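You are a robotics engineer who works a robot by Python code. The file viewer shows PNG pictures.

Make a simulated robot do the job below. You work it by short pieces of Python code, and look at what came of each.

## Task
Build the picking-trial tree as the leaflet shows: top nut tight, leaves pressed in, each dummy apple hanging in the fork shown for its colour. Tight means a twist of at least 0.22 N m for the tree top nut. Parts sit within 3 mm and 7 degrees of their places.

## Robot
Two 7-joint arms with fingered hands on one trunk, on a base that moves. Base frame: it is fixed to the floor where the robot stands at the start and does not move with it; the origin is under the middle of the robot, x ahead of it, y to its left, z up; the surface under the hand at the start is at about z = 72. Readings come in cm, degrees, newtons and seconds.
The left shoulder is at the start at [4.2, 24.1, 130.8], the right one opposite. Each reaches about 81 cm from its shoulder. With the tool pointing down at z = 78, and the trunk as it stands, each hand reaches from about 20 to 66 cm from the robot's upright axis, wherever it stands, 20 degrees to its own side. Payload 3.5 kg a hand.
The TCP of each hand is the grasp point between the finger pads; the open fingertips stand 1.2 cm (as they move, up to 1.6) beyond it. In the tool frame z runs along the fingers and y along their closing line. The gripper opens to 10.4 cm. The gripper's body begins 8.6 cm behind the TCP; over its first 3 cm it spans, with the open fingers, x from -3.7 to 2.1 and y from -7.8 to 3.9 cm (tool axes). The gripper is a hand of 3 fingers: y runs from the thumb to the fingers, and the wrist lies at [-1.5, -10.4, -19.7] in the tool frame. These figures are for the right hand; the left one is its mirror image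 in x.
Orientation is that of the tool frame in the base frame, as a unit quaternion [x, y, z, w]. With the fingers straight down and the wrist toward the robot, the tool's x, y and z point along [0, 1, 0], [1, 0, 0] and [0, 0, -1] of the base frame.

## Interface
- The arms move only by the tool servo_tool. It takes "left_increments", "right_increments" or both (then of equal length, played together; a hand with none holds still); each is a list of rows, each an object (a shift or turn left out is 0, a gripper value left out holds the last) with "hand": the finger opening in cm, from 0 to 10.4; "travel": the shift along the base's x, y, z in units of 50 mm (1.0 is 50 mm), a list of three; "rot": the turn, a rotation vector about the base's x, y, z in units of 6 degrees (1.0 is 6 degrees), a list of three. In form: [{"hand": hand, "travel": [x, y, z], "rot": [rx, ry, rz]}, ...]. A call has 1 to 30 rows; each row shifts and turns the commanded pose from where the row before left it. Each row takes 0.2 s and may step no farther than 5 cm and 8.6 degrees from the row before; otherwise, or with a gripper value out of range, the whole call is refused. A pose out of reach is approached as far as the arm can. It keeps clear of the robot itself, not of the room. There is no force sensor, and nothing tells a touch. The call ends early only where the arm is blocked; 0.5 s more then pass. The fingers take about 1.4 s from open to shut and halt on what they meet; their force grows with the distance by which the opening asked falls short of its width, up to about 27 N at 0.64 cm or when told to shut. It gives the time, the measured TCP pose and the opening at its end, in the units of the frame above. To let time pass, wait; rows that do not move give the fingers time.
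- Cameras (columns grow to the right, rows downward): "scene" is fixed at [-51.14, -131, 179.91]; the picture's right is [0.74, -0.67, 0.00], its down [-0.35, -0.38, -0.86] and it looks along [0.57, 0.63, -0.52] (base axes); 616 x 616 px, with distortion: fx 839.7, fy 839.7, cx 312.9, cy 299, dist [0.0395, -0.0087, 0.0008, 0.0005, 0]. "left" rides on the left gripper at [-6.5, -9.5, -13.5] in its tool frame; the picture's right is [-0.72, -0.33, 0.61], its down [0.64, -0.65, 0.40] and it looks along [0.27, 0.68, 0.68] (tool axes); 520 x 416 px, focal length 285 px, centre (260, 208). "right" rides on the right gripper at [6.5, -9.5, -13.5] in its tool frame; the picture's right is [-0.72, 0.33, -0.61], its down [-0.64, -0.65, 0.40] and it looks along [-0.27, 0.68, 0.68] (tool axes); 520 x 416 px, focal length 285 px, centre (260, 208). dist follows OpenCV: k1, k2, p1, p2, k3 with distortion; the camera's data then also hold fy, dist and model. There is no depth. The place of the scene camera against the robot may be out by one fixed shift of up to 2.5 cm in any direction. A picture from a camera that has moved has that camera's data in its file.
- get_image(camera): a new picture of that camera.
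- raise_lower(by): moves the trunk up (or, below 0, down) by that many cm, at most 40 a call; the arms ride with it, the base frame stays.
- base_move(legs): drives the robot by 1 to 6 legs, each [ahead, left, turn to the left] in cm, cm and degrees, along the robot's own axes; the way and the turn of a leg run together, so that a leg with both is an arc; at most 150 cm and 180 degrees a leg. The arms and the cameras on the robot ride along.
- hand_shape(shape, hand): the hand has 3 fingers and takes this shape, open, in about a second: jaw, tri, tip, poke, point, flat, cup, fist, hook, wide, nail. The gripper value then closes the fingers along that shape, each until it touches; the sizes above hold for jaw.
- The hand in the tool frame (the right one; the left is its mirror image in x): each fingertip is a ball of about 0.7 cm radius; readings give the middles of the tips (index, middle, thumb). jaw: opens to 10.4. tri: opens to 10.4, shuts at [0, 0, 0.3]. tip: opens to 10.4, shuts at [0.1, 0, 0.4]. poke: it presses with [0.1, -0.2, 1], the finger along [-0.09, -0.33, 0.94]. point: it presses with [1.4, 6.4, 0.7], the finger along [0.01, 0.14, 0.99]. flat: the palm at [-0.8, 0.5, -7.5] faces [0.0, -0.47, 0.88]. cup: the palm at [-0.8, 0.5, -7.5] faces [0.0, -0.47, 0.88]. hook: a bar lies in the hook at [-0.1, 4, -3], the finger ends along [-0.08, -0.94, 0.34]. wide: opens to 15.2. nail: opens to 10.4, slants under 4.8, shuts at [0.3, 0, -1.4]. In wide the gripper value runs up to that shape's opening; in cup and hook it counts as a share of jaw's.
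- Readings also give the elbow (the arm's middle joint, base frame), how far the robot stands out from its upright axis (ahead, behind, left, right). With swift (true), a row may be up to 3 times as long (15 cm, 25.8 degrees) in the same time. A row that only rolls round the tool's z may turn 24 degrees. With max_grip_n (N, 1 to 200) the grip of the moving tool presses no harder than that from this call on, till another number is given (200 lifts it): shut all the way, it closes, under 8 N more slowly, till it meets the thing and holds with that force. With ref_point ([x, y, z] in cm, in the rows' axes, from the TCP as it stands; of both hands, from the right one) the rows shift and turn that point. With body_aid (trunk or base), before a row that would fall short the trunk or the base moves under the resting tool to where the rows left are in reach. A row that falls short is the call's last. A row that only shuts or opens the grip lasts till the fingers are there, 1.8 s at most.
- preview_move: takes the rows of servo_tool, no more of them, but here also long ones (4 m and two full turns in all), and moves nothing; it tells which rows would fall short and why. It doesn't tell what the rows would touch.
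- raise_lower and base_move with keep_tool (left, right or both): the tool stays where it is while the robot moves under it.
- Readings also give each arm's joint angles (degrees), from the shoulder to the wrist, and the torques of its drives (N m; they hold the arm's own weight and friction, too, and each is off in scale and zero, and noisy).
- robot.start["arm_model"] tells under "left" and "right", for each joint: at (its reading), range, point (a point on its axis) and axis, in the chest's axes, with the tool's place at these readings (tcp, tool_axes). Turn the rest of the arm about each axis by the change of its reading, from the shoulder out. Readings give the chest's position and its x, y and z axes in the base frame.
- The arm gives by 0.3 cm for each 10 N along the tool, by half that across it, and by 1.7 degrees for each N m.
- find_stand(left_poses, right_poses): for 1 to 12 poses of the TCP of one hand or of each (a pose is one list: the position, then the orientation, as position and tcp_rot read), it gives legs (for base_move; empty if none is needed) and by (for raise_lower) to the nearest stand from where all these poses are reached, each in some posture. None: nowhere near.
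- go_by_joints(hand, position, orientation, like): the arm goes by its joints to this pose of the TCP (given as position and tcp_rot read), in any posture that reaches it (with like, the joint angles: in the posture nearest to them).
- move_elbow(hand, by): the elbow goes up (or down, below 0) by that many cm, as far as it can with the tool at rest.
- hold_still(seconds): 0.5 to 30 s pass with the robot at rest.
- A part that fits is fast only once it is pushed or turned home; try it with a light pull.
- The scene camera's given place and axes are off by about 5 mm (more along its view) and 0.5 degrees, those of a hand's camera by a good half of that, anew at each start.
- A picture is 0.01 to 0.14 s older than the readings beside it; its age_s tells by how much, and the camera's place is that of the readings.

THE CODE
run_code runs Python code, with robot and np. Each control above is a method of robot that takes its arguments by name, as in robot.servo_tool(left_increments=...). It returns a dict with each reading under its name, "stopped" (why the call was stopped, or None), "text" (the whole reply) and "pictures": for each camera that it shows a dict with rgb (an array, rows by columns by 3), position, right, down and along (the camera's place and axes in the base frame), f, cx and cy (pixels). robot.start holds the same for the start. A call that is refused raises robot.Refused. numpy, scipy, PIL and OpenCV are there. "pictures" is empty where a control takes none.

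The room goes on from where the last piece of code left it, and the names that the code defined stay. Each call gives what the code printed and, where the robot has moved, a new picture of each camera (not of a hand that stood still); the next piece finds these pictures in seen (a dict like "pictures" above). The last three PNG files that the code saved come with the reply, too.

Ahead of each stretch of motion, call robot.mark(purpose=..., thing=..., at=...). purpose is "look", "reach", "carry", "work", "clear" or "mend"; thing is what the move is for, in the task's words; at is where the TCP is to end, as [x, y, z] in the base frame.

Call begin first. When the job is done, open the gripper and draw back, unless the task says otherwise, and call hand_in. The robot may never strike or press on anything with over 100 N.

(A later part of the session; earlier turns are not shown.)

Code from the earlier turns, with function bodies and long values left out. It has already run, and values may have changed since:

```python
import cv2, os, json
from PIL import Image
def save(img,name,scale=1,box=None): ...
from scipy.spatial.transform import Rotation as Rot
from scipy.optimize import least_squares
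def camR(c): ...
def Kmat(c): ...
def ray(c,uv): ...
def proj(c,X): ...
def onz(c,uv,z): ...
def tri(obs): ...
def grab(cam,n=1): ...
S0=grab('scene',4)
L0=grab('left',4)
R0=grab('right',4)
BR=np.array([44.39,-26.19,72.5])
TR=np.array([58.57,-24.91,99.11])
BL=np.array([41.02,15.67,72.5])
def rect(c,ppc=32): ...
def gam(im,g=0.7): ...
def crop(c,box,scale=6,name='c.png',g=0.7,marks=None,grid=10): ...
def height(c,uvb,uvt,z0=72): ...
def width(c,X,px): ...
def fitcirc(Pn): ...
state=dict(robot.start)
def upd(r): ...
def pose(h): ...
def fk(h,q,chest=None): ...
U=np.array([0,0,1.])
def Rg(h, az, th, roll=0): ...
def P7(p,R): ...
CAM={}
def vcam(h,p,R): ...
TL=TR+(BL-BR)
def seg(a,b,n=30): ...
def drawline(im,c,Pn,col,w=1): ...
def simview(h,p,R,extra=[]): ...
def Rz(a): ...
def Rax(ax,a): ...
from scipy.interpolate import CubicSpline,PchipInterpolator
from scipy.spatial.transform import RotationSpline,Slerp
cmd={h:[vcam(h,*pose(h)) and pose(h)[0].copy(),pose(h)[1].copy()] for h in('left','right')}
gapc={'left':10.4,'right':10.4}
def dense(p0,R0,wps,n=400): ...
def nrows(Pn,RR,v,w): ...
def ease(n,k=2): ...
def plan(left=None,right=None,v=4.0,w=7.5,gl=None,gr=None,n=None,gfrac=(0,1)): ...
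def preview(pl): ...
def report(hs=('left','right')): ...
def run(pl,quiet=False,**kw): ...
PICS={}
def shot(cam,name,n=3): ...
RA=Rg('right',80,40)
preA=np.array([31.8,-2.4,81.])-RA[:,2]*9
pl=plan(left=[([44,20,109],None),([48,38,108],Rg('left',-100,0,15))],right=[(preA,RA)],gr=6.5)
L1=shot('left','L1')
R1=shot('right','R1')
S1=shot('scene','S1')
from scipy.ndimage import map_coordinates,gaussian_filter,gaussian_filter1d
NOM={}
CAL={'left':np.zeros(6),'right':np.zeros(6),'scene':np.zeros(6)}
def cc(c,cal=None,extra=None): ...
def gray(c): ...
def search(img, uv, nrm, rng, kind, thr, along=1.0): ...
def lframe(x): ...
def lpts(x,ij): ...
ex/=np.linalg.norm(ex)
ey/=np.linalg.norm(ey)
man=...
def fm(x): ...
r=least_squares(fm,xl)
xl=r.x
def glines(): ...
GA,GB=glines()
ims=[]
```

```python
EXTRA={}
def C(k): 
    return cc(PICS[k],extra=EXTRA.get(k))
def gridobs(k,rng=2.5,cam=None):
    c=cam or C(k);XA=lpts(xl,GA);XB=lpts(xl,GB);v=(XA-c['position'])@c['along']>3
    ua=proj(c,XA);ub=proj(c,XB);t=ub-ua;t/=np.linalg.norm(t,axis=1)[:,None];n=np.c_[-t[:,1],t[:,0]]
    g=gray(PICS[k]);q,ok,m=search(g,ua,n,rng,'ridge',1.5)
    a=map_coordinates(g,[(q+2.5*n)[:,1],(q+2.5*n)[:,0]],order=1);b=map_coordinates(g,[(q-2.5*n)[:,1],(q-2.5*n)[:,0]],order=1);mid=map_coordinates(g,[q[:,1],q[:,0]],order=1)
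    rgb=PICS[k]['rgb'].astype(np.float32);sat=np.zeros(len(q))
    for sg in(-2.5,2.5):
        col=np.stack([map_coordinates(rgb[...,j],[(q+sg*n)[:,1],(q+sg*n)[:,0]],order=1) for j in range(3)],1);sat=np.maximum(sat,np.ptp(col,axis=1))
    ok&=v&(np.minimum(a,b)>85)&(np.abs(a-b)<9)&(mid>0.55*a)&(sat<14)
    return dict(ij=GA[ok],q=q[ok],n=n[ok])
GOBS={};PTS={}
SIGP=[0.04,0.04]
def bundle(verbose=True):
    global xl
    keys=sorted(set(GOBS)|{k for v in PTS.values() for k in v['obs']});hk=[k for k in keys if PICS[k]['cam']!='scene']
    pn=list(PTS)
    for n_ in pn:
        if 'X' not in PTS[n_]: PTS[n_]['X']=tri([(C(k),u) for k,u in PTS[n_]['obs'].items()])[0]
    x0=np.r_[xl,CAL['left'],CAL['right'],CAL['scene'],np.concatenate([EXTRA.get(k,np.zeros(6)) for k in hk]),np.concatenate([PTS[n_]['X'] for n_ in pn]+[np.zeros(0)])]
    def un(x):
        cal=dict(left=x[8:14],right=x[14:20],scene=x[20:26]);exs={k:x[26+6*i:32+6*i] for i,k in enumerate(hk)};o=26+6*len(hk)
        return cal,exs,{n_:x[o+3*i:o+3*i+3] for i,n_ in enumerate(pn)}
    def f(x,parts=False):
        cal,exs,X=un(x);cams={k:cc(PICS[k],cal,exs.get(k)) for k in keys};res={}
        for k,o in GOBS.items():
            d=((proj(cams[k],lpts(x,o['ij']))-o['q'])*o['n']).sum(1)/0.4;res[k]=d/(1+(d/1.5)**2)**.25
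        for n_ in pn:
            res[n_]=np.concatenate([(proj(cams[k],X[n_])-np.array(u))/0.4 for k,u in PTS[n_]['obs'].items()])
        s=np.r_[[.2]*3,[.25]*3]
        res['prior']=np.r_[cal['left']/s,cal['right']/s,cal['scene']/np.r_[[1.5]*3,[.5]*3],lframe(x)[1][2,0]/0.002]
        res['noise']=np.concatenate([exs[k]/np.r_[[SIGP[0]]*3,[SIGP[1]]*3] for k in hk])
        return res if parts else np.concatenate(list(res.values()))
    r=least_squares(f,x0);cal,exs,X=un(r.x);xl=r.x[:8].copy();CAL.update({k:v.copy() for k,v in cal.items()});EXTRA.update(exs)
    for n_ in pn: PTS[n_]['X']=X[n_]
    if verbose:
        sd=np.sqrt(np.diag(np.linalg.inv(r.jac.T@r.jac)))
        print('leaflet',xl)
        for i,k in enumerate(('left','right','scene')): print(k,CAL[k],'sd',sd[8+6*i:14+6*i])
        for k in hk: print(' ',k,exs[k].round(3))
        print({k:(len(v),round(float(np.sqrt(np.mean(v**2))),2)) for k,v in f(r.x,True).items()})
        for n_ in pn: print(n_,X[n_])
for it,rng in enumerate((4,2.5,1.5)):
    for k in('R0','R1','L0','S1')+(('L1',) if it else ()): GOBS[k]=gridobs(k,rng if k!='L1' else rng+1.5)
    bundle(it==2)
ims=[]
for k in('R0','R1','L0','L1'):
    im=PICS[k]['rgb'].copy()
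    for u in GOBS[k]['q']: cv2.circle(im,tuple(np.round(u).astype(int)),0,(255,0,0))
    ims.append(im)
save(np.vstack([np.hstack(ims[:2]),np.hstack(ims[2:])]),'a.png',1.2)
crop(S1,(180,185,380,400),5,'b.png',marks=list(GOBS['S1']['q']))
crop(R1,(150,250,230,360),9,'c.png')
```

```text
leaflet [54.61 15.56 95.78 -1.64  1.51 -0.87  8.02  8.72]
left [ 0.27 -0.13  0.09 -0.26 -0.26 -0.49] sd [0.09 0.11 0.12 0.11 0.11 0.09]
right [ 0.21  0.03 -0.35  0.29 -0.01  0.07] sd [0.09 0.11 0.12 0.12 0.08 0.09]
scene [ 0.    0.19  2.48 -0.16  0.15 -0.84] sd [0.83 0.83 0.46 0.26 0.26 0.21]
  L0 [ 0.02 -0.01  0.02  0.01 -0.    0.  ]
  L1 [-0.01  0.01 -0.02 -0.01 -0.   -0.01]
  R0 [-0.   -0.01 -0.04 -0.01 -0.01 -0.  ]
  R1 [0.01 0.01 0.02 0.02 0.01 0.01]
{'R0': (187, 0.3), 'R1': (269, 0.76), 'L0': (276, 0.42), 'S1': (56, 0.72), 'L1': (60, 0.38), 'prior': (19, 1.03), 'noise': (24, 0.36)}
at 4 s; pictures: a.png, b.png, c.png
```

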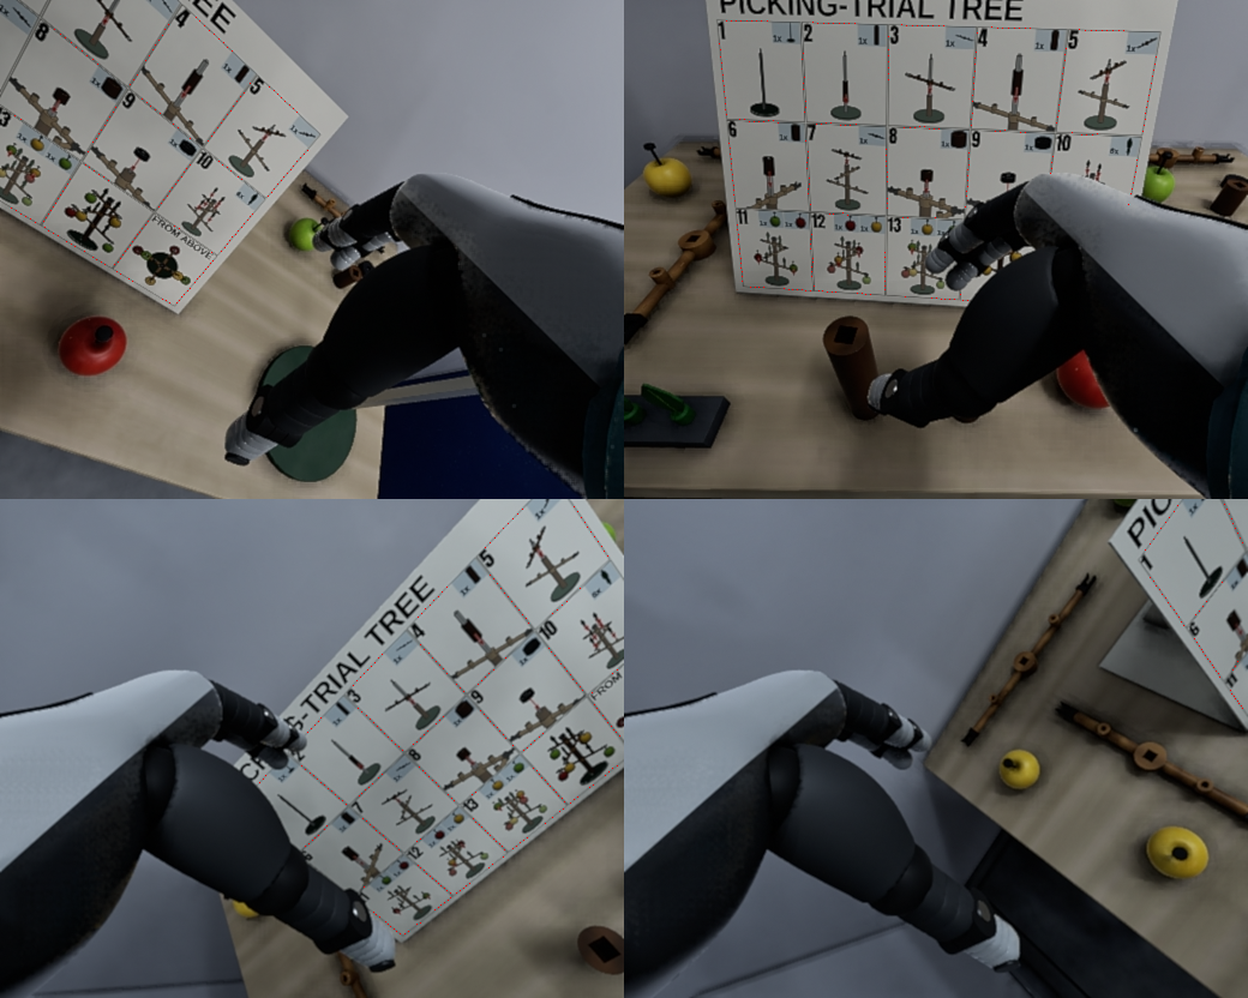

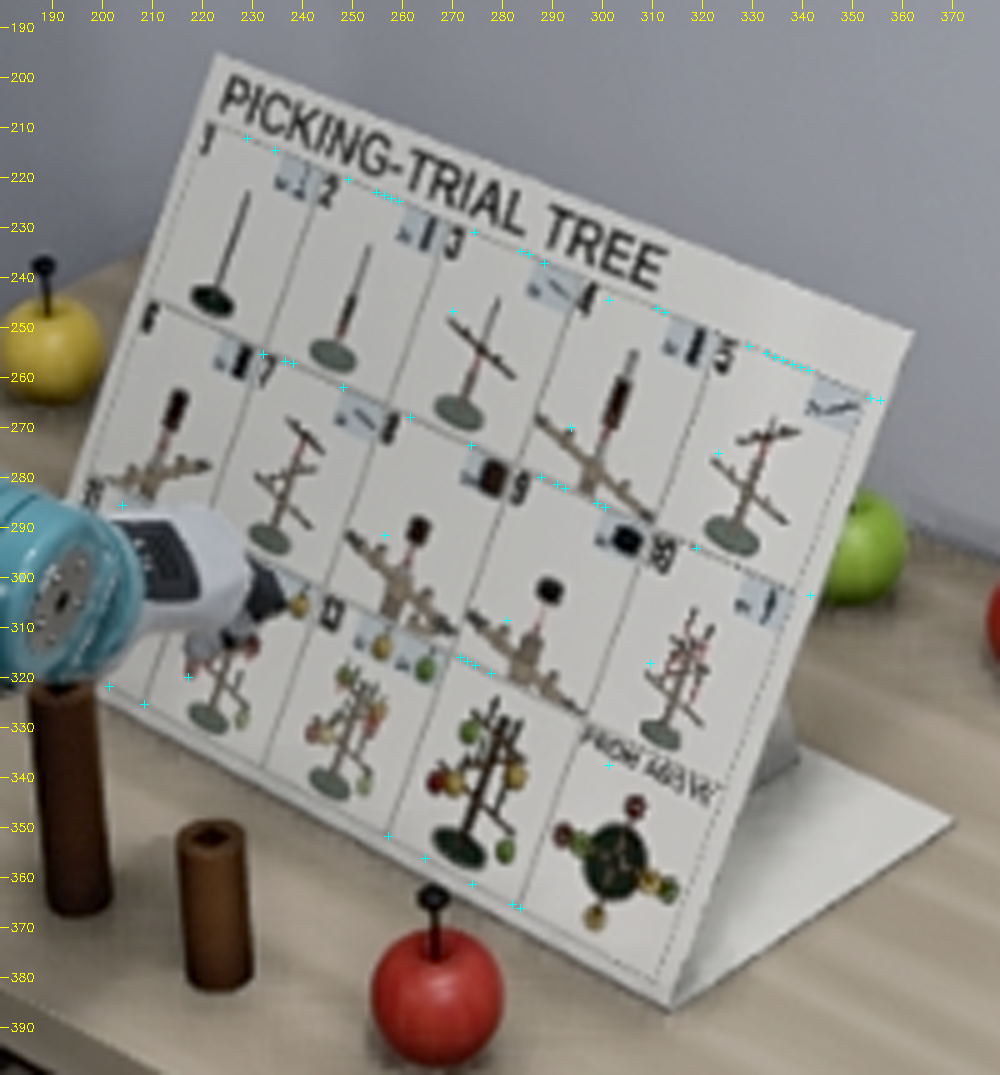

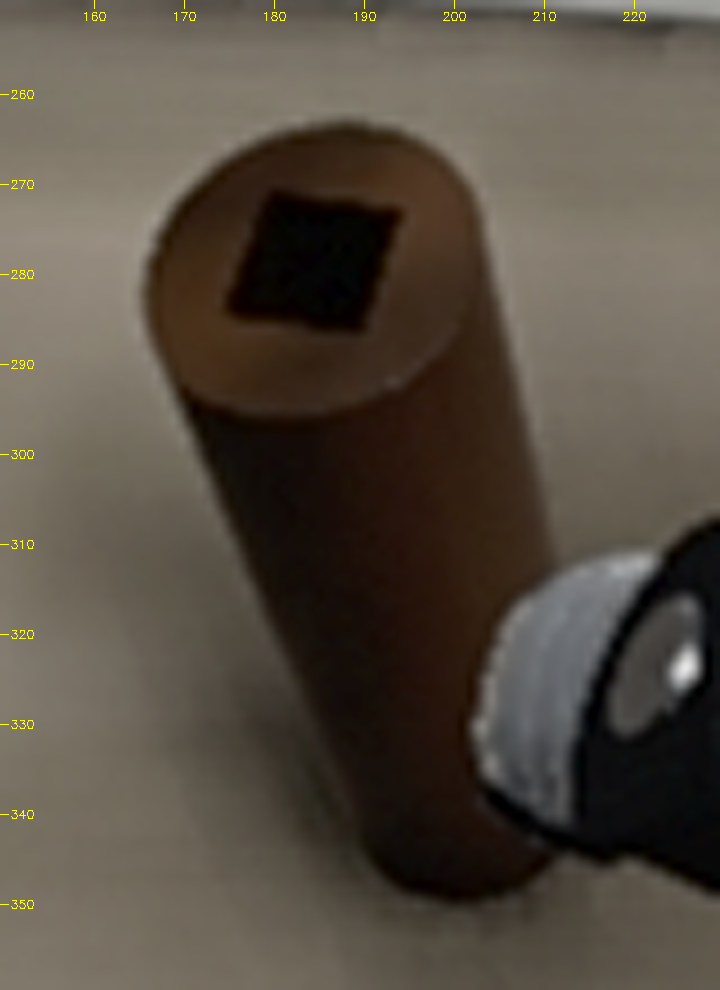

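```python
def blob(k,uv,r=5,frac=0.45):
    g=cv2.resize(gray(PICS[k]),None,fx=4,fy=4,interpolation=cv2.INTER_CUBIC);u=np.array(uv,float)
    for _ in range(3):
        cu=(u+.5)*4-.5;yy,xx=np.mgrid[max(0,int(cu[1]-4*r)):min(g.shape[0],int(cu[1]+4*r)+1),max(0,int(cu[0]-4*r)):min(g.shape[1],int(cu[0]+4*r)+1)]
        m=(xx-cu[0])**2+(yy-cu[1])**2<(4*r)**2;v=g[yy,xx];lo=v[m].min();hi=np.percentile(v[m],70);w=m&(v<lo+frac*(hi-lo))
        u=(np.array([xx[w].mean(),yy[w].mean()])+.5)/4-.5
    return u
def montage(items,r=14,s=7,name='a.png',cols=6,g=0.6):
    T=[]
    for k,uv,*lab in items:
        img=PICS[k]['rgb'];M=np.array([[1/s,0,uv[0]-r],[0,1/s,uv[1]-r]])
        t=cv2.warpAffine(gam(img,g),M,(2*r*s,2*r*s),flags=cv2.INTER_CUBIC|cv2.WARP_INVERSE_MAP)
        cv2.drawMarker(t,(r*s,r*s),(0,255,255),cv2.MARKER_CROSS,9,1);cv2.putText(t,f'{k} {uv[0]:.1f},{uv[1]:.1f} '+' '.join(lab),(2,12),0,0.4,(255,255,0),1);T.append(t)
    while len(T)%cols: T.append(np.zeros_like(T[0]))
    Image.fromarray(np.vstack([np.hstack(T[i:i+cols]) for i in range(0,len(T),cols)])).save(name)
cand=dict(redknob={'S1':((266.2,364.1),4),'R0':((86.3,278.3),9)},greenknob={'S1':((420.6,332.5),3.6),'R0':((270.3,183.8),3.5),'R1':((451.5,128.7),4.5)},
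 yelknob={'S1':((188.3,237.6),3.4),'R1':((21,121.5),5),'L1':((319.5,219.8),5)},hubM={'S0':((181.5,287.5),3),'R1':((57.3,198.3),5),'L1':((438.3,213.5),8)},
 slC={'S1':((457.3,367.7),3.5),'R0':((296,227),3.5),'R1':((511,153.5),4)},yel2={'S1':((131.5,270),3.5),'L1':((463,295),8)})
items=[]
for n_,o in cand.items():
    PTS[n_]={'obs':{k:blob(k,u,r) for k,(u,r) in o.items()}}
PTS['slA']={'obs':{'L0':np.array([502.9,374.8]),'R1':np.array([184.3,278.4])}}
PTS['TR']={'obs':{'S1':np.array([362.5,250.6]),'R0':np.array([290.3,97.2])}}
PTS['BR']={'obs':{'S1':np.array([313.5,386.5]),'R0':np.array([148.7,261.3])}}
for n_,v in PTS.items(): items+=[(k,u,n_) for k,u in v['obs'].items()]
montage(items)
```

```text
at 4 s; pictures: a.png
```

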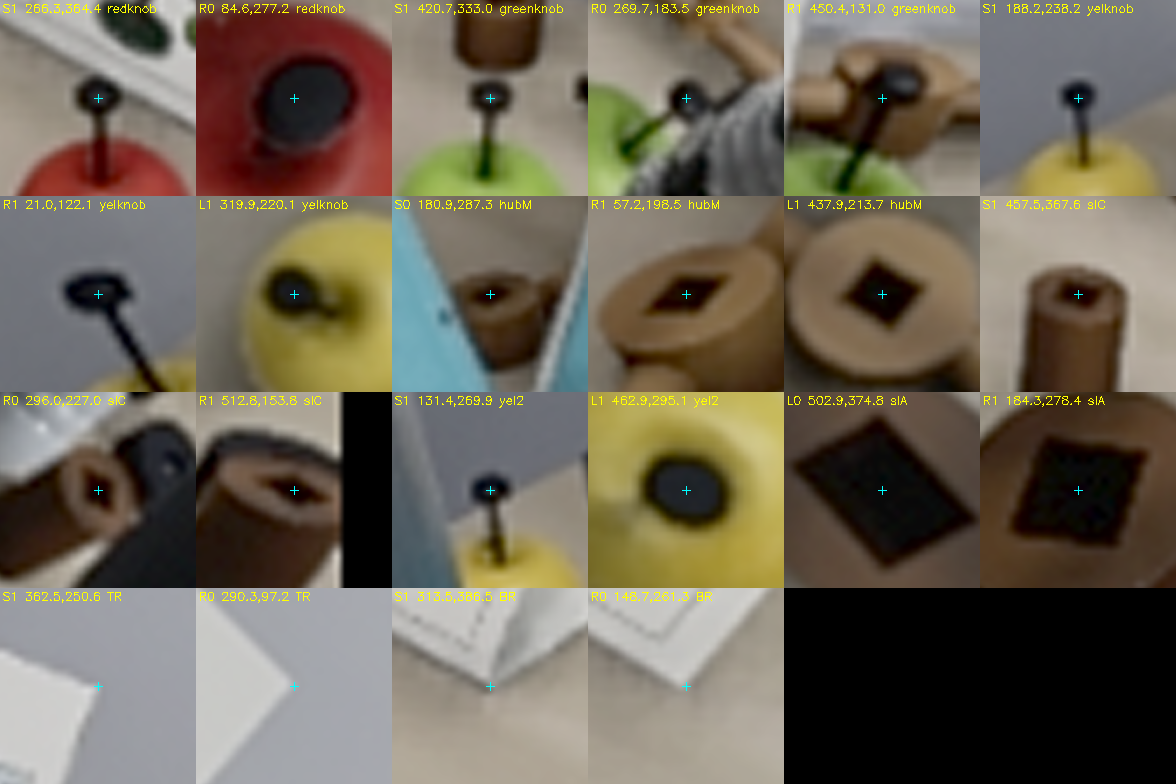

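```python
PTS['redknob']['obs']['R0']=np.array([86.2,277.7]);PTS['redknob']['obs']['S1']=np.array([266.2,364.0])
PTS['greenknob']['obs']={'S1':np.array([420.7,332.7]),'R0':np.array([270.0,183.6]),'R1':np.array([452.3,129.0])}
PTS['yelknob']['obs']={'S1':np.array([188.2,237.7]),'R1':np.array([20.8,121.5]),'L1':np.array([319.3,219.5])}
PTS['slC']['obs']['R1']=np.array([513.1,153.4]);PTS['TR']['obs']['S1']=np.array([362.5,250.8]);PTS['BR']['obs']['S1']=np.array([313.5,386.0])
sm={(0,0):(221.0,208.8),(5,0):(352.8,264.6),(5,3):(311.2,382.0),(4,3):(283.8,366.4),(3,3):(257.4,351.8),(2,3):(232.2,338),(2,0):(268.4,228.8),(4,1):(311,290.8)}
ij=np.array(list(sm)*2,float);q=np.array(list(sm.values())*2);n=np.array([[1,0]]*len(sm)+[[0,1]]*len(sm),float)
GOBS['S1']=dict(ij=ij,q=q,n=n);bundle(False)
for k in('R0','R1','L0','S1','L1'): GOBS[k]=gridobs(k,1.2)
bundle()
```

```text
leaflet [54.63 15.58 95.8  -1.64  1.51 -0.87  8.02  8.72]
left [ 0.26 -0.14  0.11 -0.26 -0.23 -0.51] sd [0.09 0.11 0.12 0.1  0.1  0.08]
right [ 0.2   0.   -0.34  0.29  0.01  0.05] sd [0.09 0.11 0.12 0.11 0.08 0.08]
scene [-0.45  0.36  1.47  0.01 -0.48 -0.72] sd [0.37 0.41 0.4  0.13 0.11 0.1 ]
  L0 [ 0.02 -0.01  0.02  0.02 -0.    0.  ]
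  L1 [-0.01  0.   -0.01 -0.02 -0.01 -0.02]
  R0 [ 0.   -0.01 -0.03 -0.02 -0.02  0.  ]
  R1 [ 0.01  0.01  0.02  0.03  0.02 -0.  ]
{'R0': (188, 0.31), 'R1': (261, 0.71), 'L0': (275, 0.39), 'S1': (226, 0.27), 'L1': (60, 0.39), 'redknob': (4, 0.29), 'greenknob': (6, 0.37), 'yelknob': (6, 0.29), 'hubM': (6, 0.41), 'slC': (6, 0.42), 'yel2': (4, 0.71), 'slA': (4, 0.2), 'TR': (4, 0.38), 'BR': (4, 0.34), 'prior': (19, 0.97), 'noise': (24, 0.39)}
redknob [ 36.23 -21.58  79.78]
greenknob [ 67.92 -35.29  79.6 ]
yelknob [58.15 35.78 79.59]
hubM [46.79 23.84 74.2 ]
slC [ 67.2  -46.12  76.47]
yel2 [37.88 31.09 79.64]
slA [31.82 -2.64 83.02]
TR [ 59.74 -25.27  98.42]
BR [ 44.65 -26.51  72.56]
at 4 s; pictures: none, as the robot has not moved
```

```python
def circ(cen,r,R=np.eye(3),a0=0,a1=360,n=48):
    a=np.radians(np.linspace(a0,a1,n,endpoint=(a1-a0)%360!=0));f=lambda a:np.array(cen)+r*(np.outer(np.cos(a),R[:,0])+np.outer(np.sin(a),R[:,1]))
    return f(a),f(a+.01)
def line(a,b,n=8,t0=0.15,t1=0.85):
    a=np.array(a,float);b=np.array(b,float);t=np.linspace(t0,t1,n)[:,None];return a+t*(b-a),a+(t+.01)*(b-a)
def cat(L): return np.vstack([l[0] for l in L]),np.vstack([l[1] for l in L])
def sqc(cen,w,R): return [np.array(cen)+w/2*(sx*R[:,0]+sy*R[:,1]) for sx,sy in((1,1),(-1,1),(-1,-1),(1,-1))]
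def square(cen,w,R,n=6):
    c=sqc(cen,w,R);return cat([line(c[i],c[(i+1)%4],n,.2,.8) for i in range(4)])
def sil(c,p0,p1,r,n=10,t0=.05,t1=.95):
    p0=np.array(p0,float);p1=np.array(p1,float);ax=(p1-p0)/np.linalg.norm(p1-p0);d=c['position']-p0;d-=ax*(d@ax);D=np.linalg.norm(d);d/=D;e=np.cross(ax,d)
    cs=r/D;sn=np.sqrt(1-cs*cs)
    return cat([line(p0+r*(cs*d+s*sn*e),p1+r*(cs*d+s*sn*e),n,t0,t1) for s in(1,-1)])
def rimfar(c,cen,r,R=np.eye(3),far=True,span=80,n=16):
    d=R.T@(c['position']-np.array(cen));a=np.degrees(np.arctan2(d[1],d[0]))+(180 if far else 0);return circ(cen,r,R,a-span,a+span,n)
def efit(model,x0,keys,sig=None,rngs=(4,2.5,1.5,1.2),valid=None,thr=2.0,show='a.png',pad=12,mean=None,quiet=False,maxw=1400):
    x=np.array(x0,float);xm=x.copy() if mean is None else np.array(mean,float);cams={k:C(k) for k in keys};valid=valid or {}
    for rng in rngs:
        obs={}
        for k in keys:
            A,B=model(x,cams[k],k);ua=proj(cams[k],A);t=proj(cams[k],B)-ua;t/=np.linalg.norm(t,axis=1)[:,None]+1e-12;n=np.c_[-t[:,1],t[:,0]]
            img=(255*(PICS[k]['rgb']/255.)**.7).astype(np.float32)
            q,ok,m=search(img,ua,n,rng if PICS[k]['cam']!='scene' else min(rng,2),'edge',thr,along=0.7)
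            if k in valid: ok&=valid[k](ua[:,0],ua[:,1])
            obs[k]=(q,n,ok)
        def f(x,raw=False):
            o=[]
            for k in keys:
                q,n,ok=obs[k];d=((proj(cams[k],model(x,cams[k],k)[0])-q)*n).sum(1)[ok]
                o.append(d if raw else d/0.35/(1+(d/0.5)**2)**.3)
            if raw: return o
            if sig is not None: o.append((x-xm)/np.array(sig))
            return np.concatenate(o)
        r=least_squares(f,x);x=r.x
    sd=np.sqrt(np.diag(np.linalg.pinv(r.jac.T@r.jac)))
    if not quiet: print('fit',np.round(x,3).tolist(),'sd',np.round(sd,3).tolist(),{k:(len(d),round(float(np.median(np.abs(d))),2) if len(d) else None) for k,d in zip(keys,f(x,True))})
    if show:
        T=[]
        for k in keys:
            ua=proj(cams[k],model(x,cams[k],k)[0]);q,n,ok=obs[k];sel=ua[ok] if ok.any() else ua;lo=np.maximum(sel.min(0)-pad,0).astype(int);hi=(sel.max(0)+pad).astype(int)
            s=min(12,640/(hi[1]-lo[1]),(maxw/len(keys))/(hi[0]-lo[0]));im=crop(PICS[k],(*lo,*hi),s,None,g=.6,grid=10 if s>4 else 20)
            for u,o in zip(ua,ok): cv2.circle(im,tuple(np.round((u-lo+.5)*s-.5).astype(int)),1,(0,255,255) if o else (255,0,0),-1)
            T.append(im)
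        H=max(t.shape[0] for t in T);Image.fromarray(np.hstack([np.pad(t,((0,H-t.shape[0]),(0,4),(0,0))) for t in T])).save(show)
    return x
def mdisc(x,c,k): return cat([circ([x[0],x[1],x[2]],x[3],n=80),rimfar(c,[x[0],x[1],72],x[3],far=False,span=50) if k=='S1' else line([0,0,0],[0,0,1],1)])
b0=onz(C('S1'),(391.3,433),72.8);print(b0)
xd=efit(mdisc,[b0[0],b0[1],72.8,8.6],['S1','R0'],valid={'R0':lambda u,v:((v<312)&(u<255)&(u>200))|((v>378)&(u>228))|((u>285)&(v>345))},show='a.png')
crop(R0,(270,300,410,360),9,'b.png',g=.8)
crop(S1,(380,275,420,330),16,'c.png',g=1)
```

```text
[ 45.21 -47.96  72.8 ]
fit [44.601, -48.403, 73.157, 8.439] sd [0.019, 0.016, 0.022, 0.009] {'S1': (89, 0.12), 'R0': (20, 0.63)}
at 4 s; pictures: a.png, b.png, c.png
```

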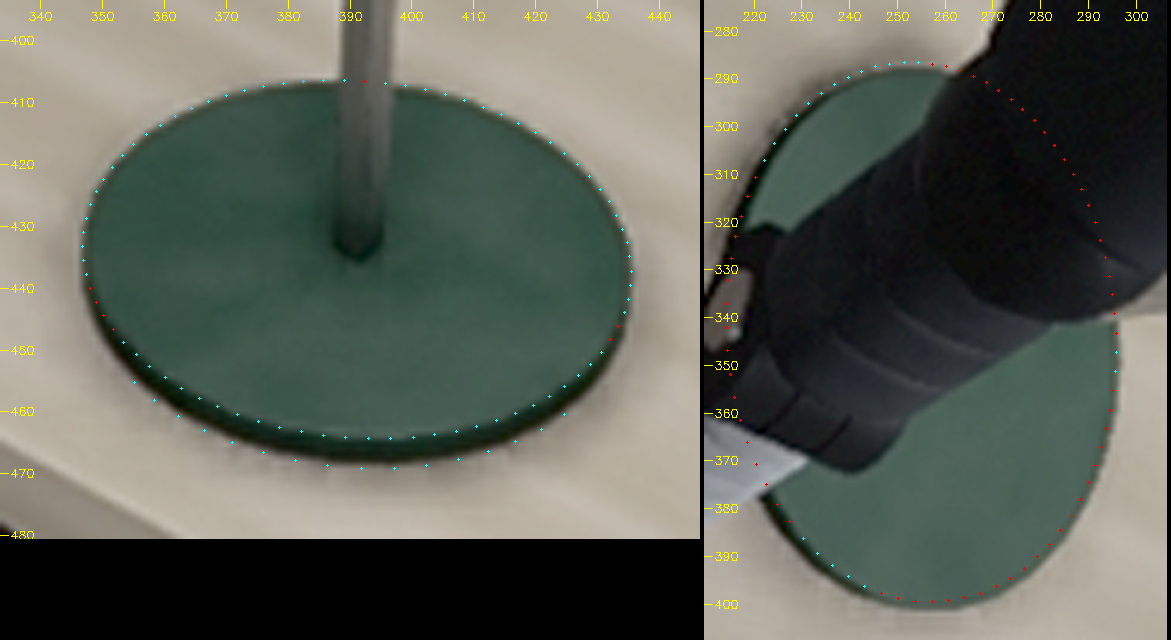

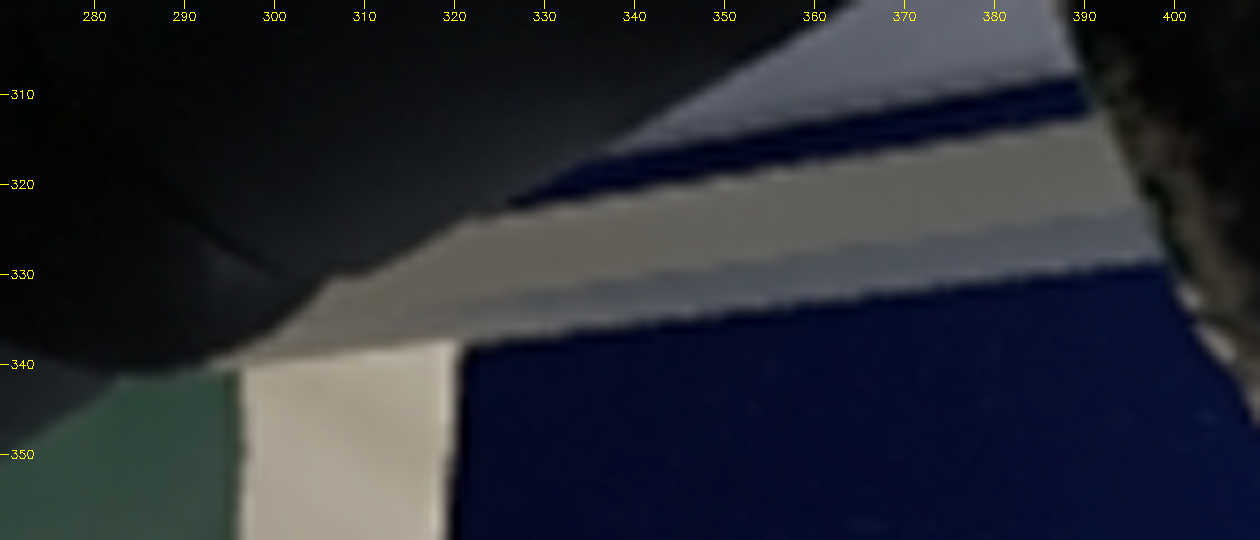

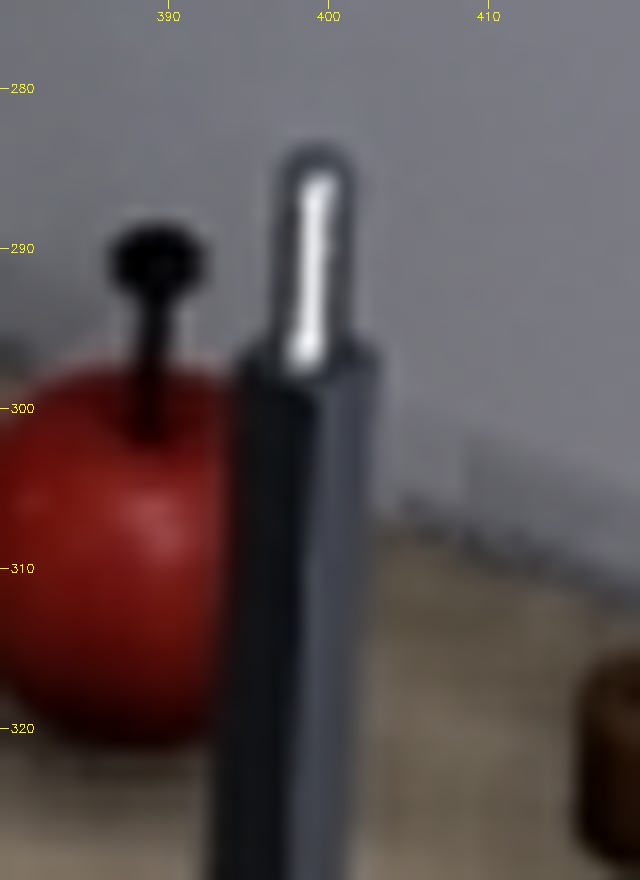

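```python
def poleedges(c,x,y,w,yaw,z0,z1,n=14):
    cs=sqc([x,y,0],w,Rz(yaw));d=[np.linalg.norm((q-c['position'])[:2]) for q in cs];far=int(np.argmax(d))
    return cat([line(cs[(far+i)%4]+U*z0,cs[(far+i)%4]+U*z1,n,0,1) for i in(1,2,3)])
def mpole(x,c,k): return poleedges(c,x[0],x[1],x[2],x[3],*((80,101) if k=='S1' else (83,96)))
best=least_squares(lambda x:np.r_[[np.interp(u,*proj(C('R0'),seg(np.array(q)+U*75,np.array(q)+U*100)).T)-v for q,(u,v) in zip(sorted(sqc([x[0],x[1],0],x[2],Rz(x[3])),key=lambda q:np.linalg.norm((q-R0['position'])[:2]))[:3],[(340,332),(340,320.6),(340,336.3)])],proj(C('S1'),[x[0],x[1],73])[0]-391.3],[44.7,-48.3,1.2,8]).x
print(best)
xp=efit(mpole,best,['S1','R0'],valid={'R0':lambda u,v:(u>328)&(u<388)},rngs=(1.5,1.2,1),show='a.png')
def msl(x,c,k):
    cen=[x[0],x[1],x[2]];L=[square(cen,x[4],Rz(x[5])),circ(cen,x[3],n=40)]
    if k=='R1': L+=[sil(c,cen,[x[0],x[1],72],x[3])]
    return cat(L)
xa=efit(msl,[31.82,-2.64,83.02,1.5,1.22,2.7],['R1','L0'],valid={'R1':lambda u,v:~((u>198)&(v>305))},rngs=(2,1.5,1.2),show='b.png')
```

```text
[ 44.47 -48.63   1.37  12.  ]
fit [44.475, -48.583, 1.19, 3.226] sd [0.009, 0.014, 0.013, 0.928] {'S1': (42, 0.24), 'R0': (24, 0.18)}
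fit [31.818, -2.632, 82.967, 1.474, 1.246, 1.063] sd [0.005, 0.005, 0.012, 0.004, 0.008, 0.929] {'R1': (76, 0.16), 'L0': (51, 0.11)}
at 4 s; pictures: a.png, b.png
```

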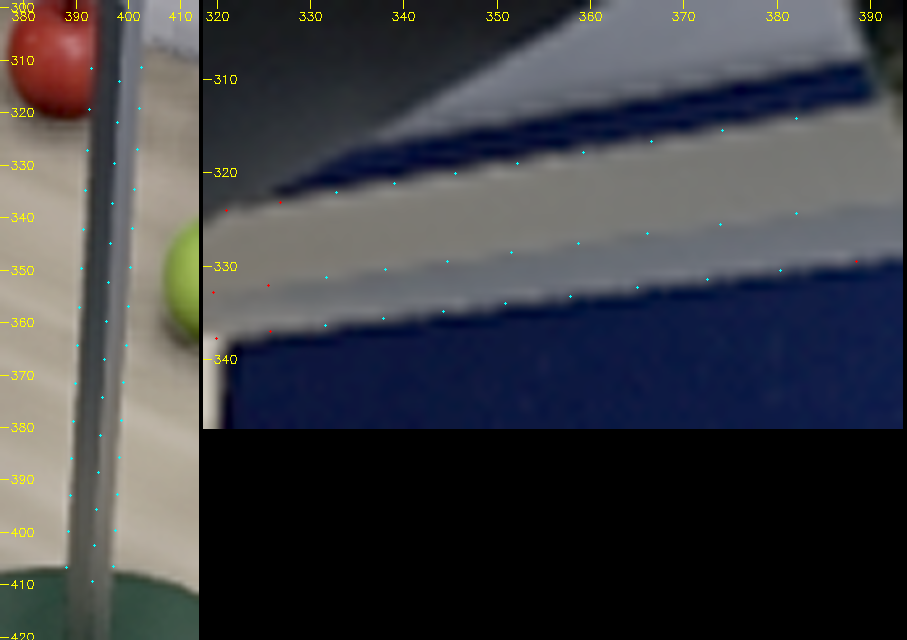

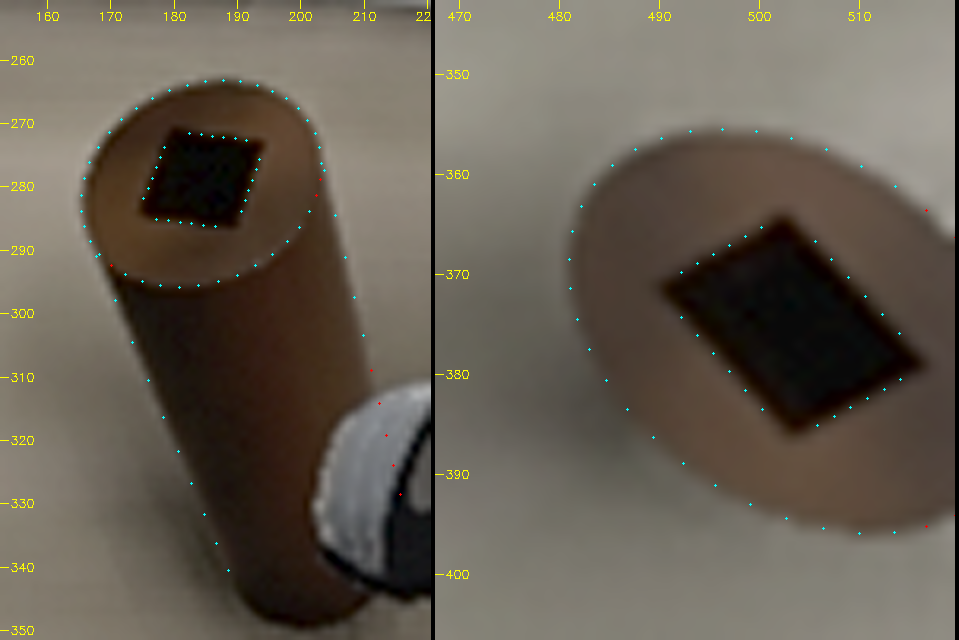

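```python
import inspect
_s=search
def efit(model,x0,keys,sig=None,rngs=(4,2.5,1.5,1.2),valid=None,thr=1.5,show='a.png',pad=12,mean=None,quiet=False,maxw=1400):
    x=np.array(x0,float);xm=x.copy() if mean is None else np.array(mean,float);cams={k:C(k) for k in keys};valid=valid or {}
    for rng in rngs:
        obs={}
        for k in keys:
            A,B=model(x,cams[k],k);ua=proj(cams[k],A);t=proj(cams[k],B)-ua;t/=np.linalg.norm(t,axis=1)[:,None]+1e-12;n=np.c_[-t[:,1],t[:,0]]
            q,ok,m=search(PICS[k]['rgb'].astype(np.float32),ua,n,rng if PICS[k]['cam']!='scene' else min(rng,2),'edge',thr,along=0.7)
            if k in valid: ok&=valid[k](ua[:,0],ua[:,1])
            obs[k]=(q,n,ok)
        def f(x,raw=False):
            o=[]
            for k in keys:
                q,n,ok=obs[k];d=((proj(cams[k],model(x,cams[k],k)[0])-q)*n).sum(1)[ok]
                o.append(d if raw else d/0.35/(1+(d/0.5)**2)**.3)
            if raw: return o
            if sig is not None: o.append((x-xm)/np.array(sig))
            return np.concatenate(o)
        r=least_squares(f,x);x=r.x
    sd=np.sqrt(np.diag(np.linalg.pinv(r.jac.T@r.jac)))
    if not quiet: print('fit',np.round(x,3).tolist(),'sd',np.round(sd,3).tolist(),{k:(len(d),round(float(np.median(np.abs(d))),2) if len(d) else None) for k,d in zip(keys,f(x,True))})
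    if show:
        T=[]
        for k in keys:
            ua=proj(cams[k],model(x,cams[k],k)[0]);q,n,ok=obs[k];sel=ua[ok] if ok.any() else ua;lo=np.maximum(sel.min(0)-pad,0).astype(int);hi=(sel.max(0)+pad).astype(int)
            s=min(10,600/(hi[1]-lo[1]),(maxw/len(keys))/(hi[0]-lo[0]));im=crop(PICS[k],(*lo,*hi),s,None,g=.6,grid=10 if s>4 else 20)
            for u,o in zip(ua,ok): cv2.circle(im,tuple(np.round((u-lo+.5)*s-.5).astype(int)),1,(0,255,255) if o else (255,0,0),-1)
            T.append(im)
        H=max(t.shape[0] for t in T);Image.fromarray(np.hstack([np.pad(t,((0,H-t.shape[0]),(0,4),(0,0))) for t in T])).save(show)
    return x
xa=efit(msl,xa,['R1','L0'],valid={'R1':lambda u,v:~((u>198)&(v>305))},rngs=(1.5,1.2),show=None)
cmd['left'][0]=cmd['left'][0]+np.array([-0.37,0,0])
def fdir(az): return np.array([np.cos(np.radians(az)),np.sin(np.radians(az)),0])
gA=np.array([xa[0],xa[1],81.])-0.1*fdir(80)-np.array([0,.08,0])
pl=plan(right=[(gA,RA)],v=2.5);preview(pl);r=run(pl)
R2=shot('right','R2')
crop(R2,(150,160,380,400),4,'a.png')
```

```text
fit [31.818, -2.633, 82.978, 1.479, 1.265, 1.079] sd [0.005, 0.005, 0.012, 0.004, 0.008, 0.897] {'R1': (76, 0.13), 'L0': (51, 0.09)}
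every row is in reach
right fingertips at the last pose, as now bent (base frame): [[35.9, -2.8, 81.2], [35.6, -4.1, 80.1], [27.9, -1.9, 80.9]]
right read [31.79 -2.8  81.22] read-cmd [-0.01  0.01  0.22] rot err [-0.15 -0.07 -0.22] gap 6.56 q [-19.3, 8.1, -25.7, 105.7, 2.1, -29.7, 47.9] elbow [-4.86, -27.06, 102.31]
at 6 s; pictures: scene, right, a.png
```

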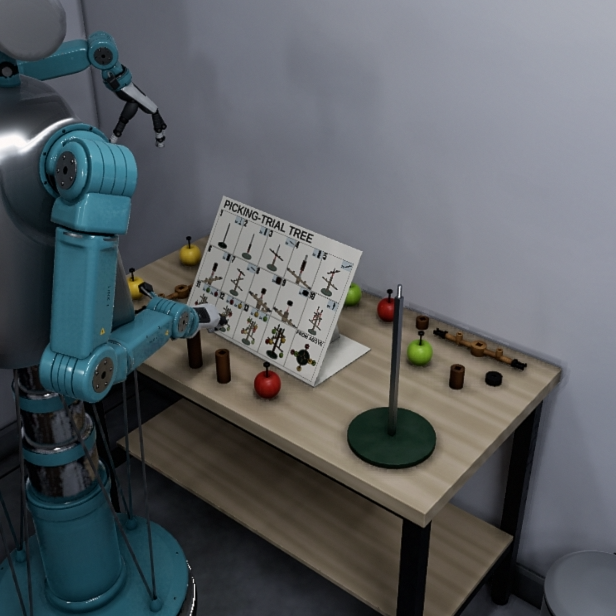

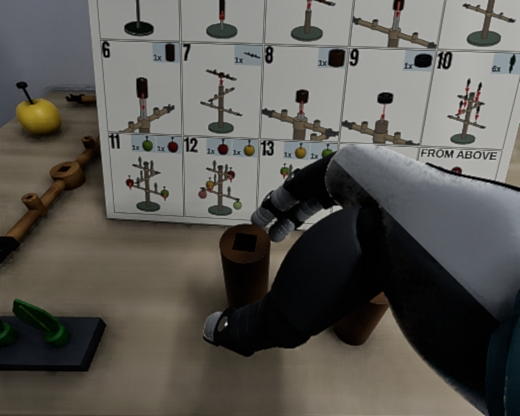

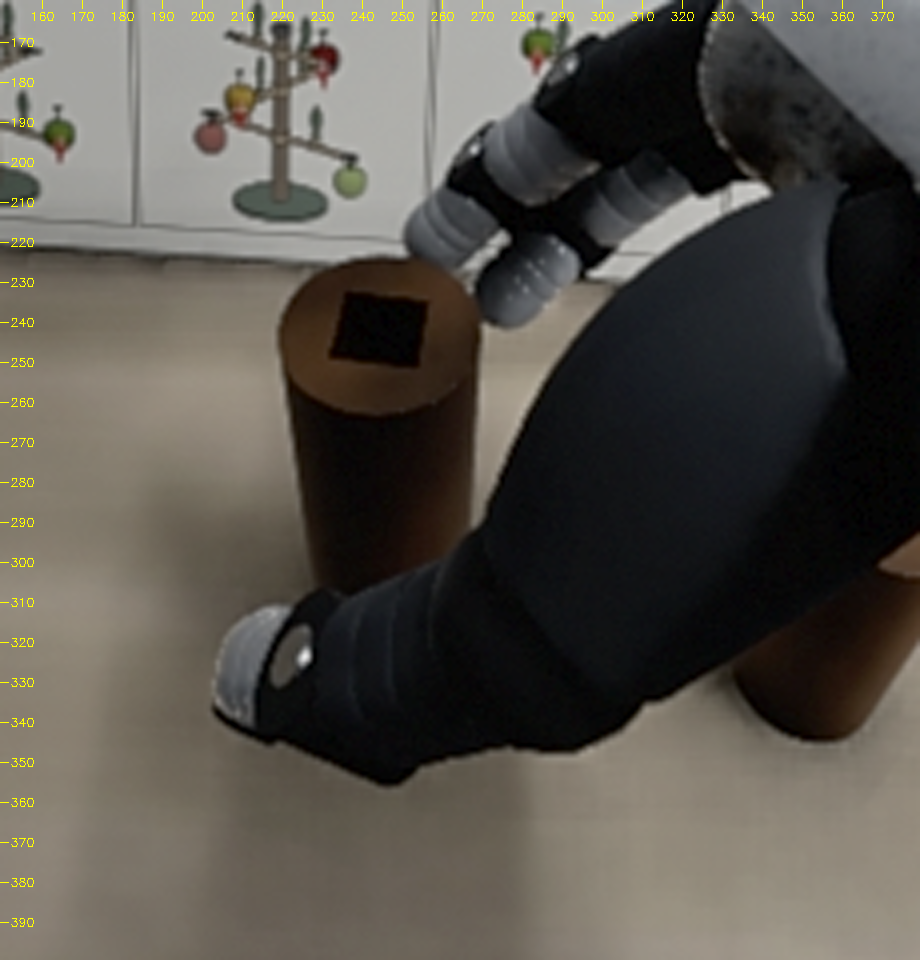

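```python
GOBS['R2']=gridobs('R2',2.0);bundle(False);GOBS['R2']=gridobs('R2',1.2);bundle()
def msl(x,c,k):
    cen=[x[0],x[1],x[2]];L=[square(cen,x[4],Rz(x[5])),circ(cen,x[3],n=40)]
    if k[0]=='R': L+=[sil(c,cen,[x[0],x[1],72],x[3])]
    return cat(L)
xa=efit(msl,xa,['R1','L0','R2'],valid={'R1':lambda u,v:~((u>198)&(v>305)),'R2':lambda u,v:v<293},rngs=(2,1.5,1.2),show=None)
def camtcp(k):
    c=PICS[k];h=c['cam'];R=camR(c).T@NOM[h][1];return c['position']-R@NOM[h][0],R
for k in('R0','R1','R2','L0','L1'):
    c=PICS[k];p,R=camtcp(k);print(k,p,c['tcp'][0],c['cmd'][0],fk(c['cam'],c['q'],c['chest'])[0],np.degrees(Rot.from_matrix(R@c['cmd'][1].T).as_rotvec()))
def grip(h,g,force=None,extra=0):
    kw={h+'_increments':[dict(hand=float(g))]+[dict()]*extra}
    if force: kw['max_grip_n']=force
    r=upd(robot.servo_tool(**kw));gapc[h]=g
    print(h,'gap',state[h+'_finger_gap'],'tips',state[h+'_fingertips'],'stopped',r['stopped'],'t',state['t']);return r
```

```text
leaflet [54.65 15.68 95.81 -1.64  1.51 -0.87  8.03  8.74]
left [ 0.2  -0.08  0.1  -0.28 -0.2  -0.51] sd [0.08 0.11 0.11 0.09 0.1  0.08]
right [ 0.17 -0.04 -0.39  0.31 -0.03  0.04] sd [0.09 0.11 0.12 0.11 0.07 0.08]
scene [-0.6   0.44  1.18 -0.02 -0.52 -0.69] sd [0.36 0.4  0.39 0.13 0.11 0.1 ]
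  L0 [ 0.03 -0.02  0.02  0.01 -0.01  0.01]
  L1 [-0.02  0.02 -0.01 -0.02  0.   -0.02]
  R0 [-0.01 -0.01 -0.03 -0.02 -0.02  0.01]
  R1 [-0.03  0.04  0.05  0.03  0.05  0.01]
  R2 [ 0.05 -0.03 -0.04  0.   -0.03 -0.02]
{'R0': (188, 0.29), 'R1': (261, 0.7), 'L0': (275, 0.41), 'S1': (226, 0.27), 'L1': (60, 0.41), 'R2': (147, 0.67), 'redknob': (4, 0.27), 'greenknob': (6, 0.33), 'yelknob': (6, 0.29), 'hubM': (6, 0.4), 'slC': (6, 0.39), 'yel2': (4, 0.67), 'slA': (4, 0.22), 'TR': (4, 0.39), 'BR': (4, 0.35), 'prior': (19, 0.95), 'noise': (30, 0.64)}
redknob [ 36.24 -21.53  79.73]
greenknob [ 67.98 -35.28  79.58]
yelknob [58.19 35.91 79.57]
hubM [46.81 23.96 74.16]
slC [ 67.26 -46.13  76.44]
yel2 [37.9  31.22 79.6 ]
slA [31.82 -2.56 83.  ]
TR [ 59.78 -25.22  98.43]
BR [ 44.67 -26.47  72.51]
fit [31.813, -2.571, 82.967, 1.484, 1.271, 0.9] sd [0.005, 0.004, 0.008, 0.003, 0.007, 0.744] {'R1': (77, 0.13), 'L0': (51, 0.14), 'R2': (68, 0.19)}
R0 [ 36.34 -28.32 100.21] [ 36.46 -28.33 100.22] [ 36.46 -28.33 100.22] [ 36.41 -28.3  100.38] [-0. -0.  0.]
R1 [30.76 -8.09 88.06] [30.76 -8.01 87.98] [30.8  -8.1  87.89] [30.78 -8.01 88.03] [-0.11 -0.05 -0.25]
R2 [31.73 -2.77 81.1 ] [31.79 -2.8  81.22] [31.8  -2.81 81.  ] [31.67 -2.76 81.2 ] [-0.07 -0.12 -0.11]
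L0 [ 40.72   3.33 104.35] [ 41.1    3.31 104.43] [ 41.1    3.31 104.43] [ 40.74   3.35 104.51] [ 0.  0. -0.]
L1 [ 47.58  38.01 107.92] [ 47.62  38.1  108.1 ] [ 48.  38. 108.] [ 47.67  38.01 108.1 ] [-0.11 -0.02  0.09]
at 6 s; pictures: none, as the robot has not moved
```

```python
r=grip('right',0,12)
R3=shot('right','R3');report(['right'])
def Rt(a,b,yaw=0): return Rot.from_rotvec(np.radians([a,b,0])).as_matrix()@Rz(yaw)
def mkheld(Ln,r=1.485,w=1.275,t1=.95):
    def m(x,c,k):
        R=Rt(x[3],x[4],x[5]);cen=np.array(x[:3]);L=[sil(c,cen,cen-Ln*R[:,2],r,n=int(6+Ln*1.5),t1=t1)]
        if c['position'][2]>cen[2]+1: L+=[square(cen,w,R),circ(cen,r,R,n=40)]
        return cat(L)
    return m
xh=efit(mkheld(11),[*xa[:3],0,0,xa[5]],['R3'],valid={'R3':lambda u,v:v<275},sig=[1,1,.1,3,3,10],show='a.png',pad=40)
```

```text
right gap 2.31 tips [[0.6, 1.7, 0.38], [-1.09, 1.55, 0.39], [-0.04, -2.25, 0.28]] stopped None t 7.9
right read [31.69 -2.77 81.1 ] read-cmd [-0.11  0.04  0.1 ] rot err [-0.17  0.06 -0.08] gap 2.31 q [-19.3, 8.1, -25.7, 105.6, 2.1, -29.6, 47.9] elbow [-4.89, -27.19, 102.27]
fit [31.266, -2.551, 83.061, 0.051, -1.285, 0.816] sd [0.031, 0.009, 0.036, 0.336, 0.901, 1.183] {'R3': (51, 0.08)}
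at 8 s; pictures: scene, right, a.png
```

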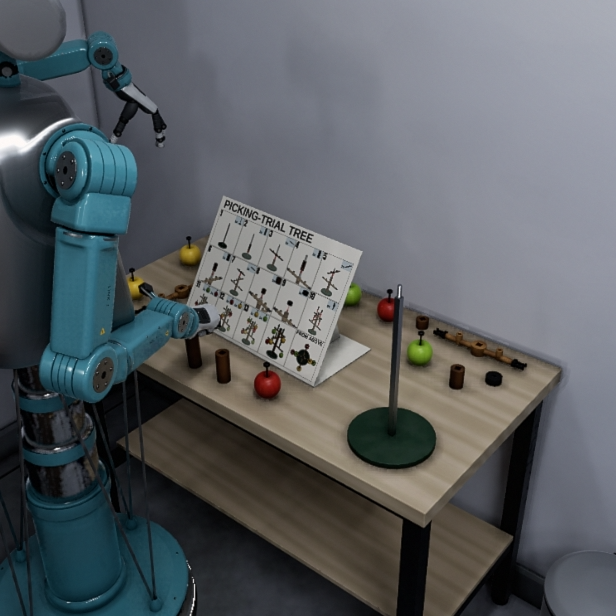

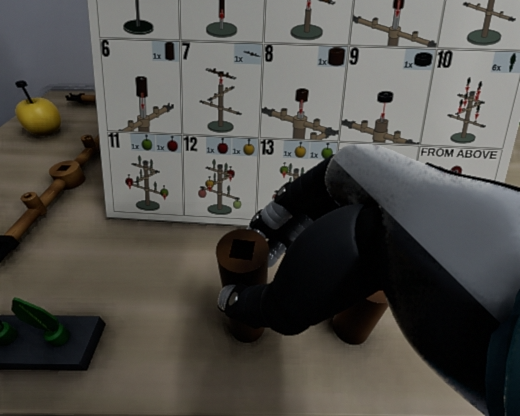

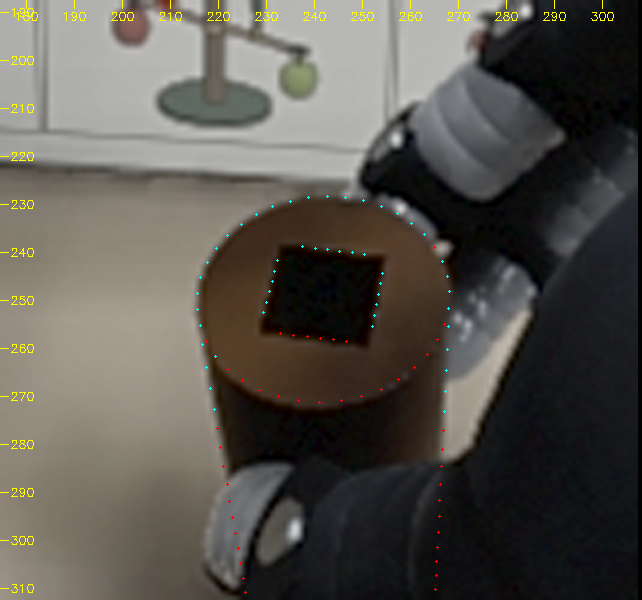

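```python
POLE=np.array([44.5,-48.55]);PY=3.2
xh=efit(mkheld(11),xh,['R3'],valid={'R3':lambda u,v:(v<282)},sig=[1,1,.1,3,3,10],show=None)
b=onz(C('S1'),(391.3,433),73);print(height(C('S1'),proj(C('S1'),[*POLE,73]),(398.5,297),73),height(C('S1'),proj(C('S1'),[*POLE,73]),(399.3,283.7),73))
def vc(h,p,R):
    A=NOM[h][1]@R.T
    return cc(dict(position=np.array(p)+R@NOM[h][0],right=A[0],down=A[1],along=A[2],f=285.3,cx=260.,cy=208.,cam=h))
def sim(k,p,R,curves):
    h=PICS[k]['cam'];c=vc(h,p,R);im=gam(PICS[k]['rgb']).copy()
    for e in curves: drawline(im,c,e,(255,0,255),1)
    return im
def polecurves():
    cs=sqc([*POLE,0],1.2,Rz(PY));return [seg(q+U*73,q+U*103.5) for q in cs]+[np.array([q+U*103.5 for q in cs+cs[:1]]),seg([*POLE,103.5],[*POLE,106]),circ([*POLE,73],8.5)[0]]
ims=[]
for off in([0,0,0],[0,-4,0],[-2,-3,0],[3,0,0]):
    ims.append(sim('R3',np.array([*POLE,116.5])+off,Rg('right',82,40),polecurves()))
save(np.vstack([np.hstack(ims[:2]),np.hstack(ims[2:])]),'a.png',1.2)
pl=plan(right=[(gA+U*10,None),([38,-25,108],None),([44.5,-48.5,116.5],Rg('right',82,40))]);preview(pl);print(len(pl['right']['rows']))
```

```text
fit [31.209, -2.559, 83.088, 0.285, -3.299, 1.017] sd [0.023, 0.007, 0.031, 0.215, 0.366, 1.076] {'R3': (73, 0.11)}
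(array([ 44.5 , -48.55,  73.  ]), np.float64(103.94010798614593), array([0.01, 0.  ])) (array([ 44.5 , -48.55,  73.  ]), np.float64(106.6024515226487), array([-0.06, -0.  ]))
right hand would fall short: row 8, 9 (row 8: joint 4 at its end (1 is at the shoulder); short by 3.9 cm and 0.0 degrees; another posture of the arm reaches the last pose; with body_aid the robot looks for a place from which the rows are in reach)
right fingertips at the last pose, as now bent (base frame): [[46.3, -48.0, 116.7], [46.0, -49.3, 115.6], [42.4, -48.0, 116.4]]
19
at 8 s; pictures: scene, a.png
```

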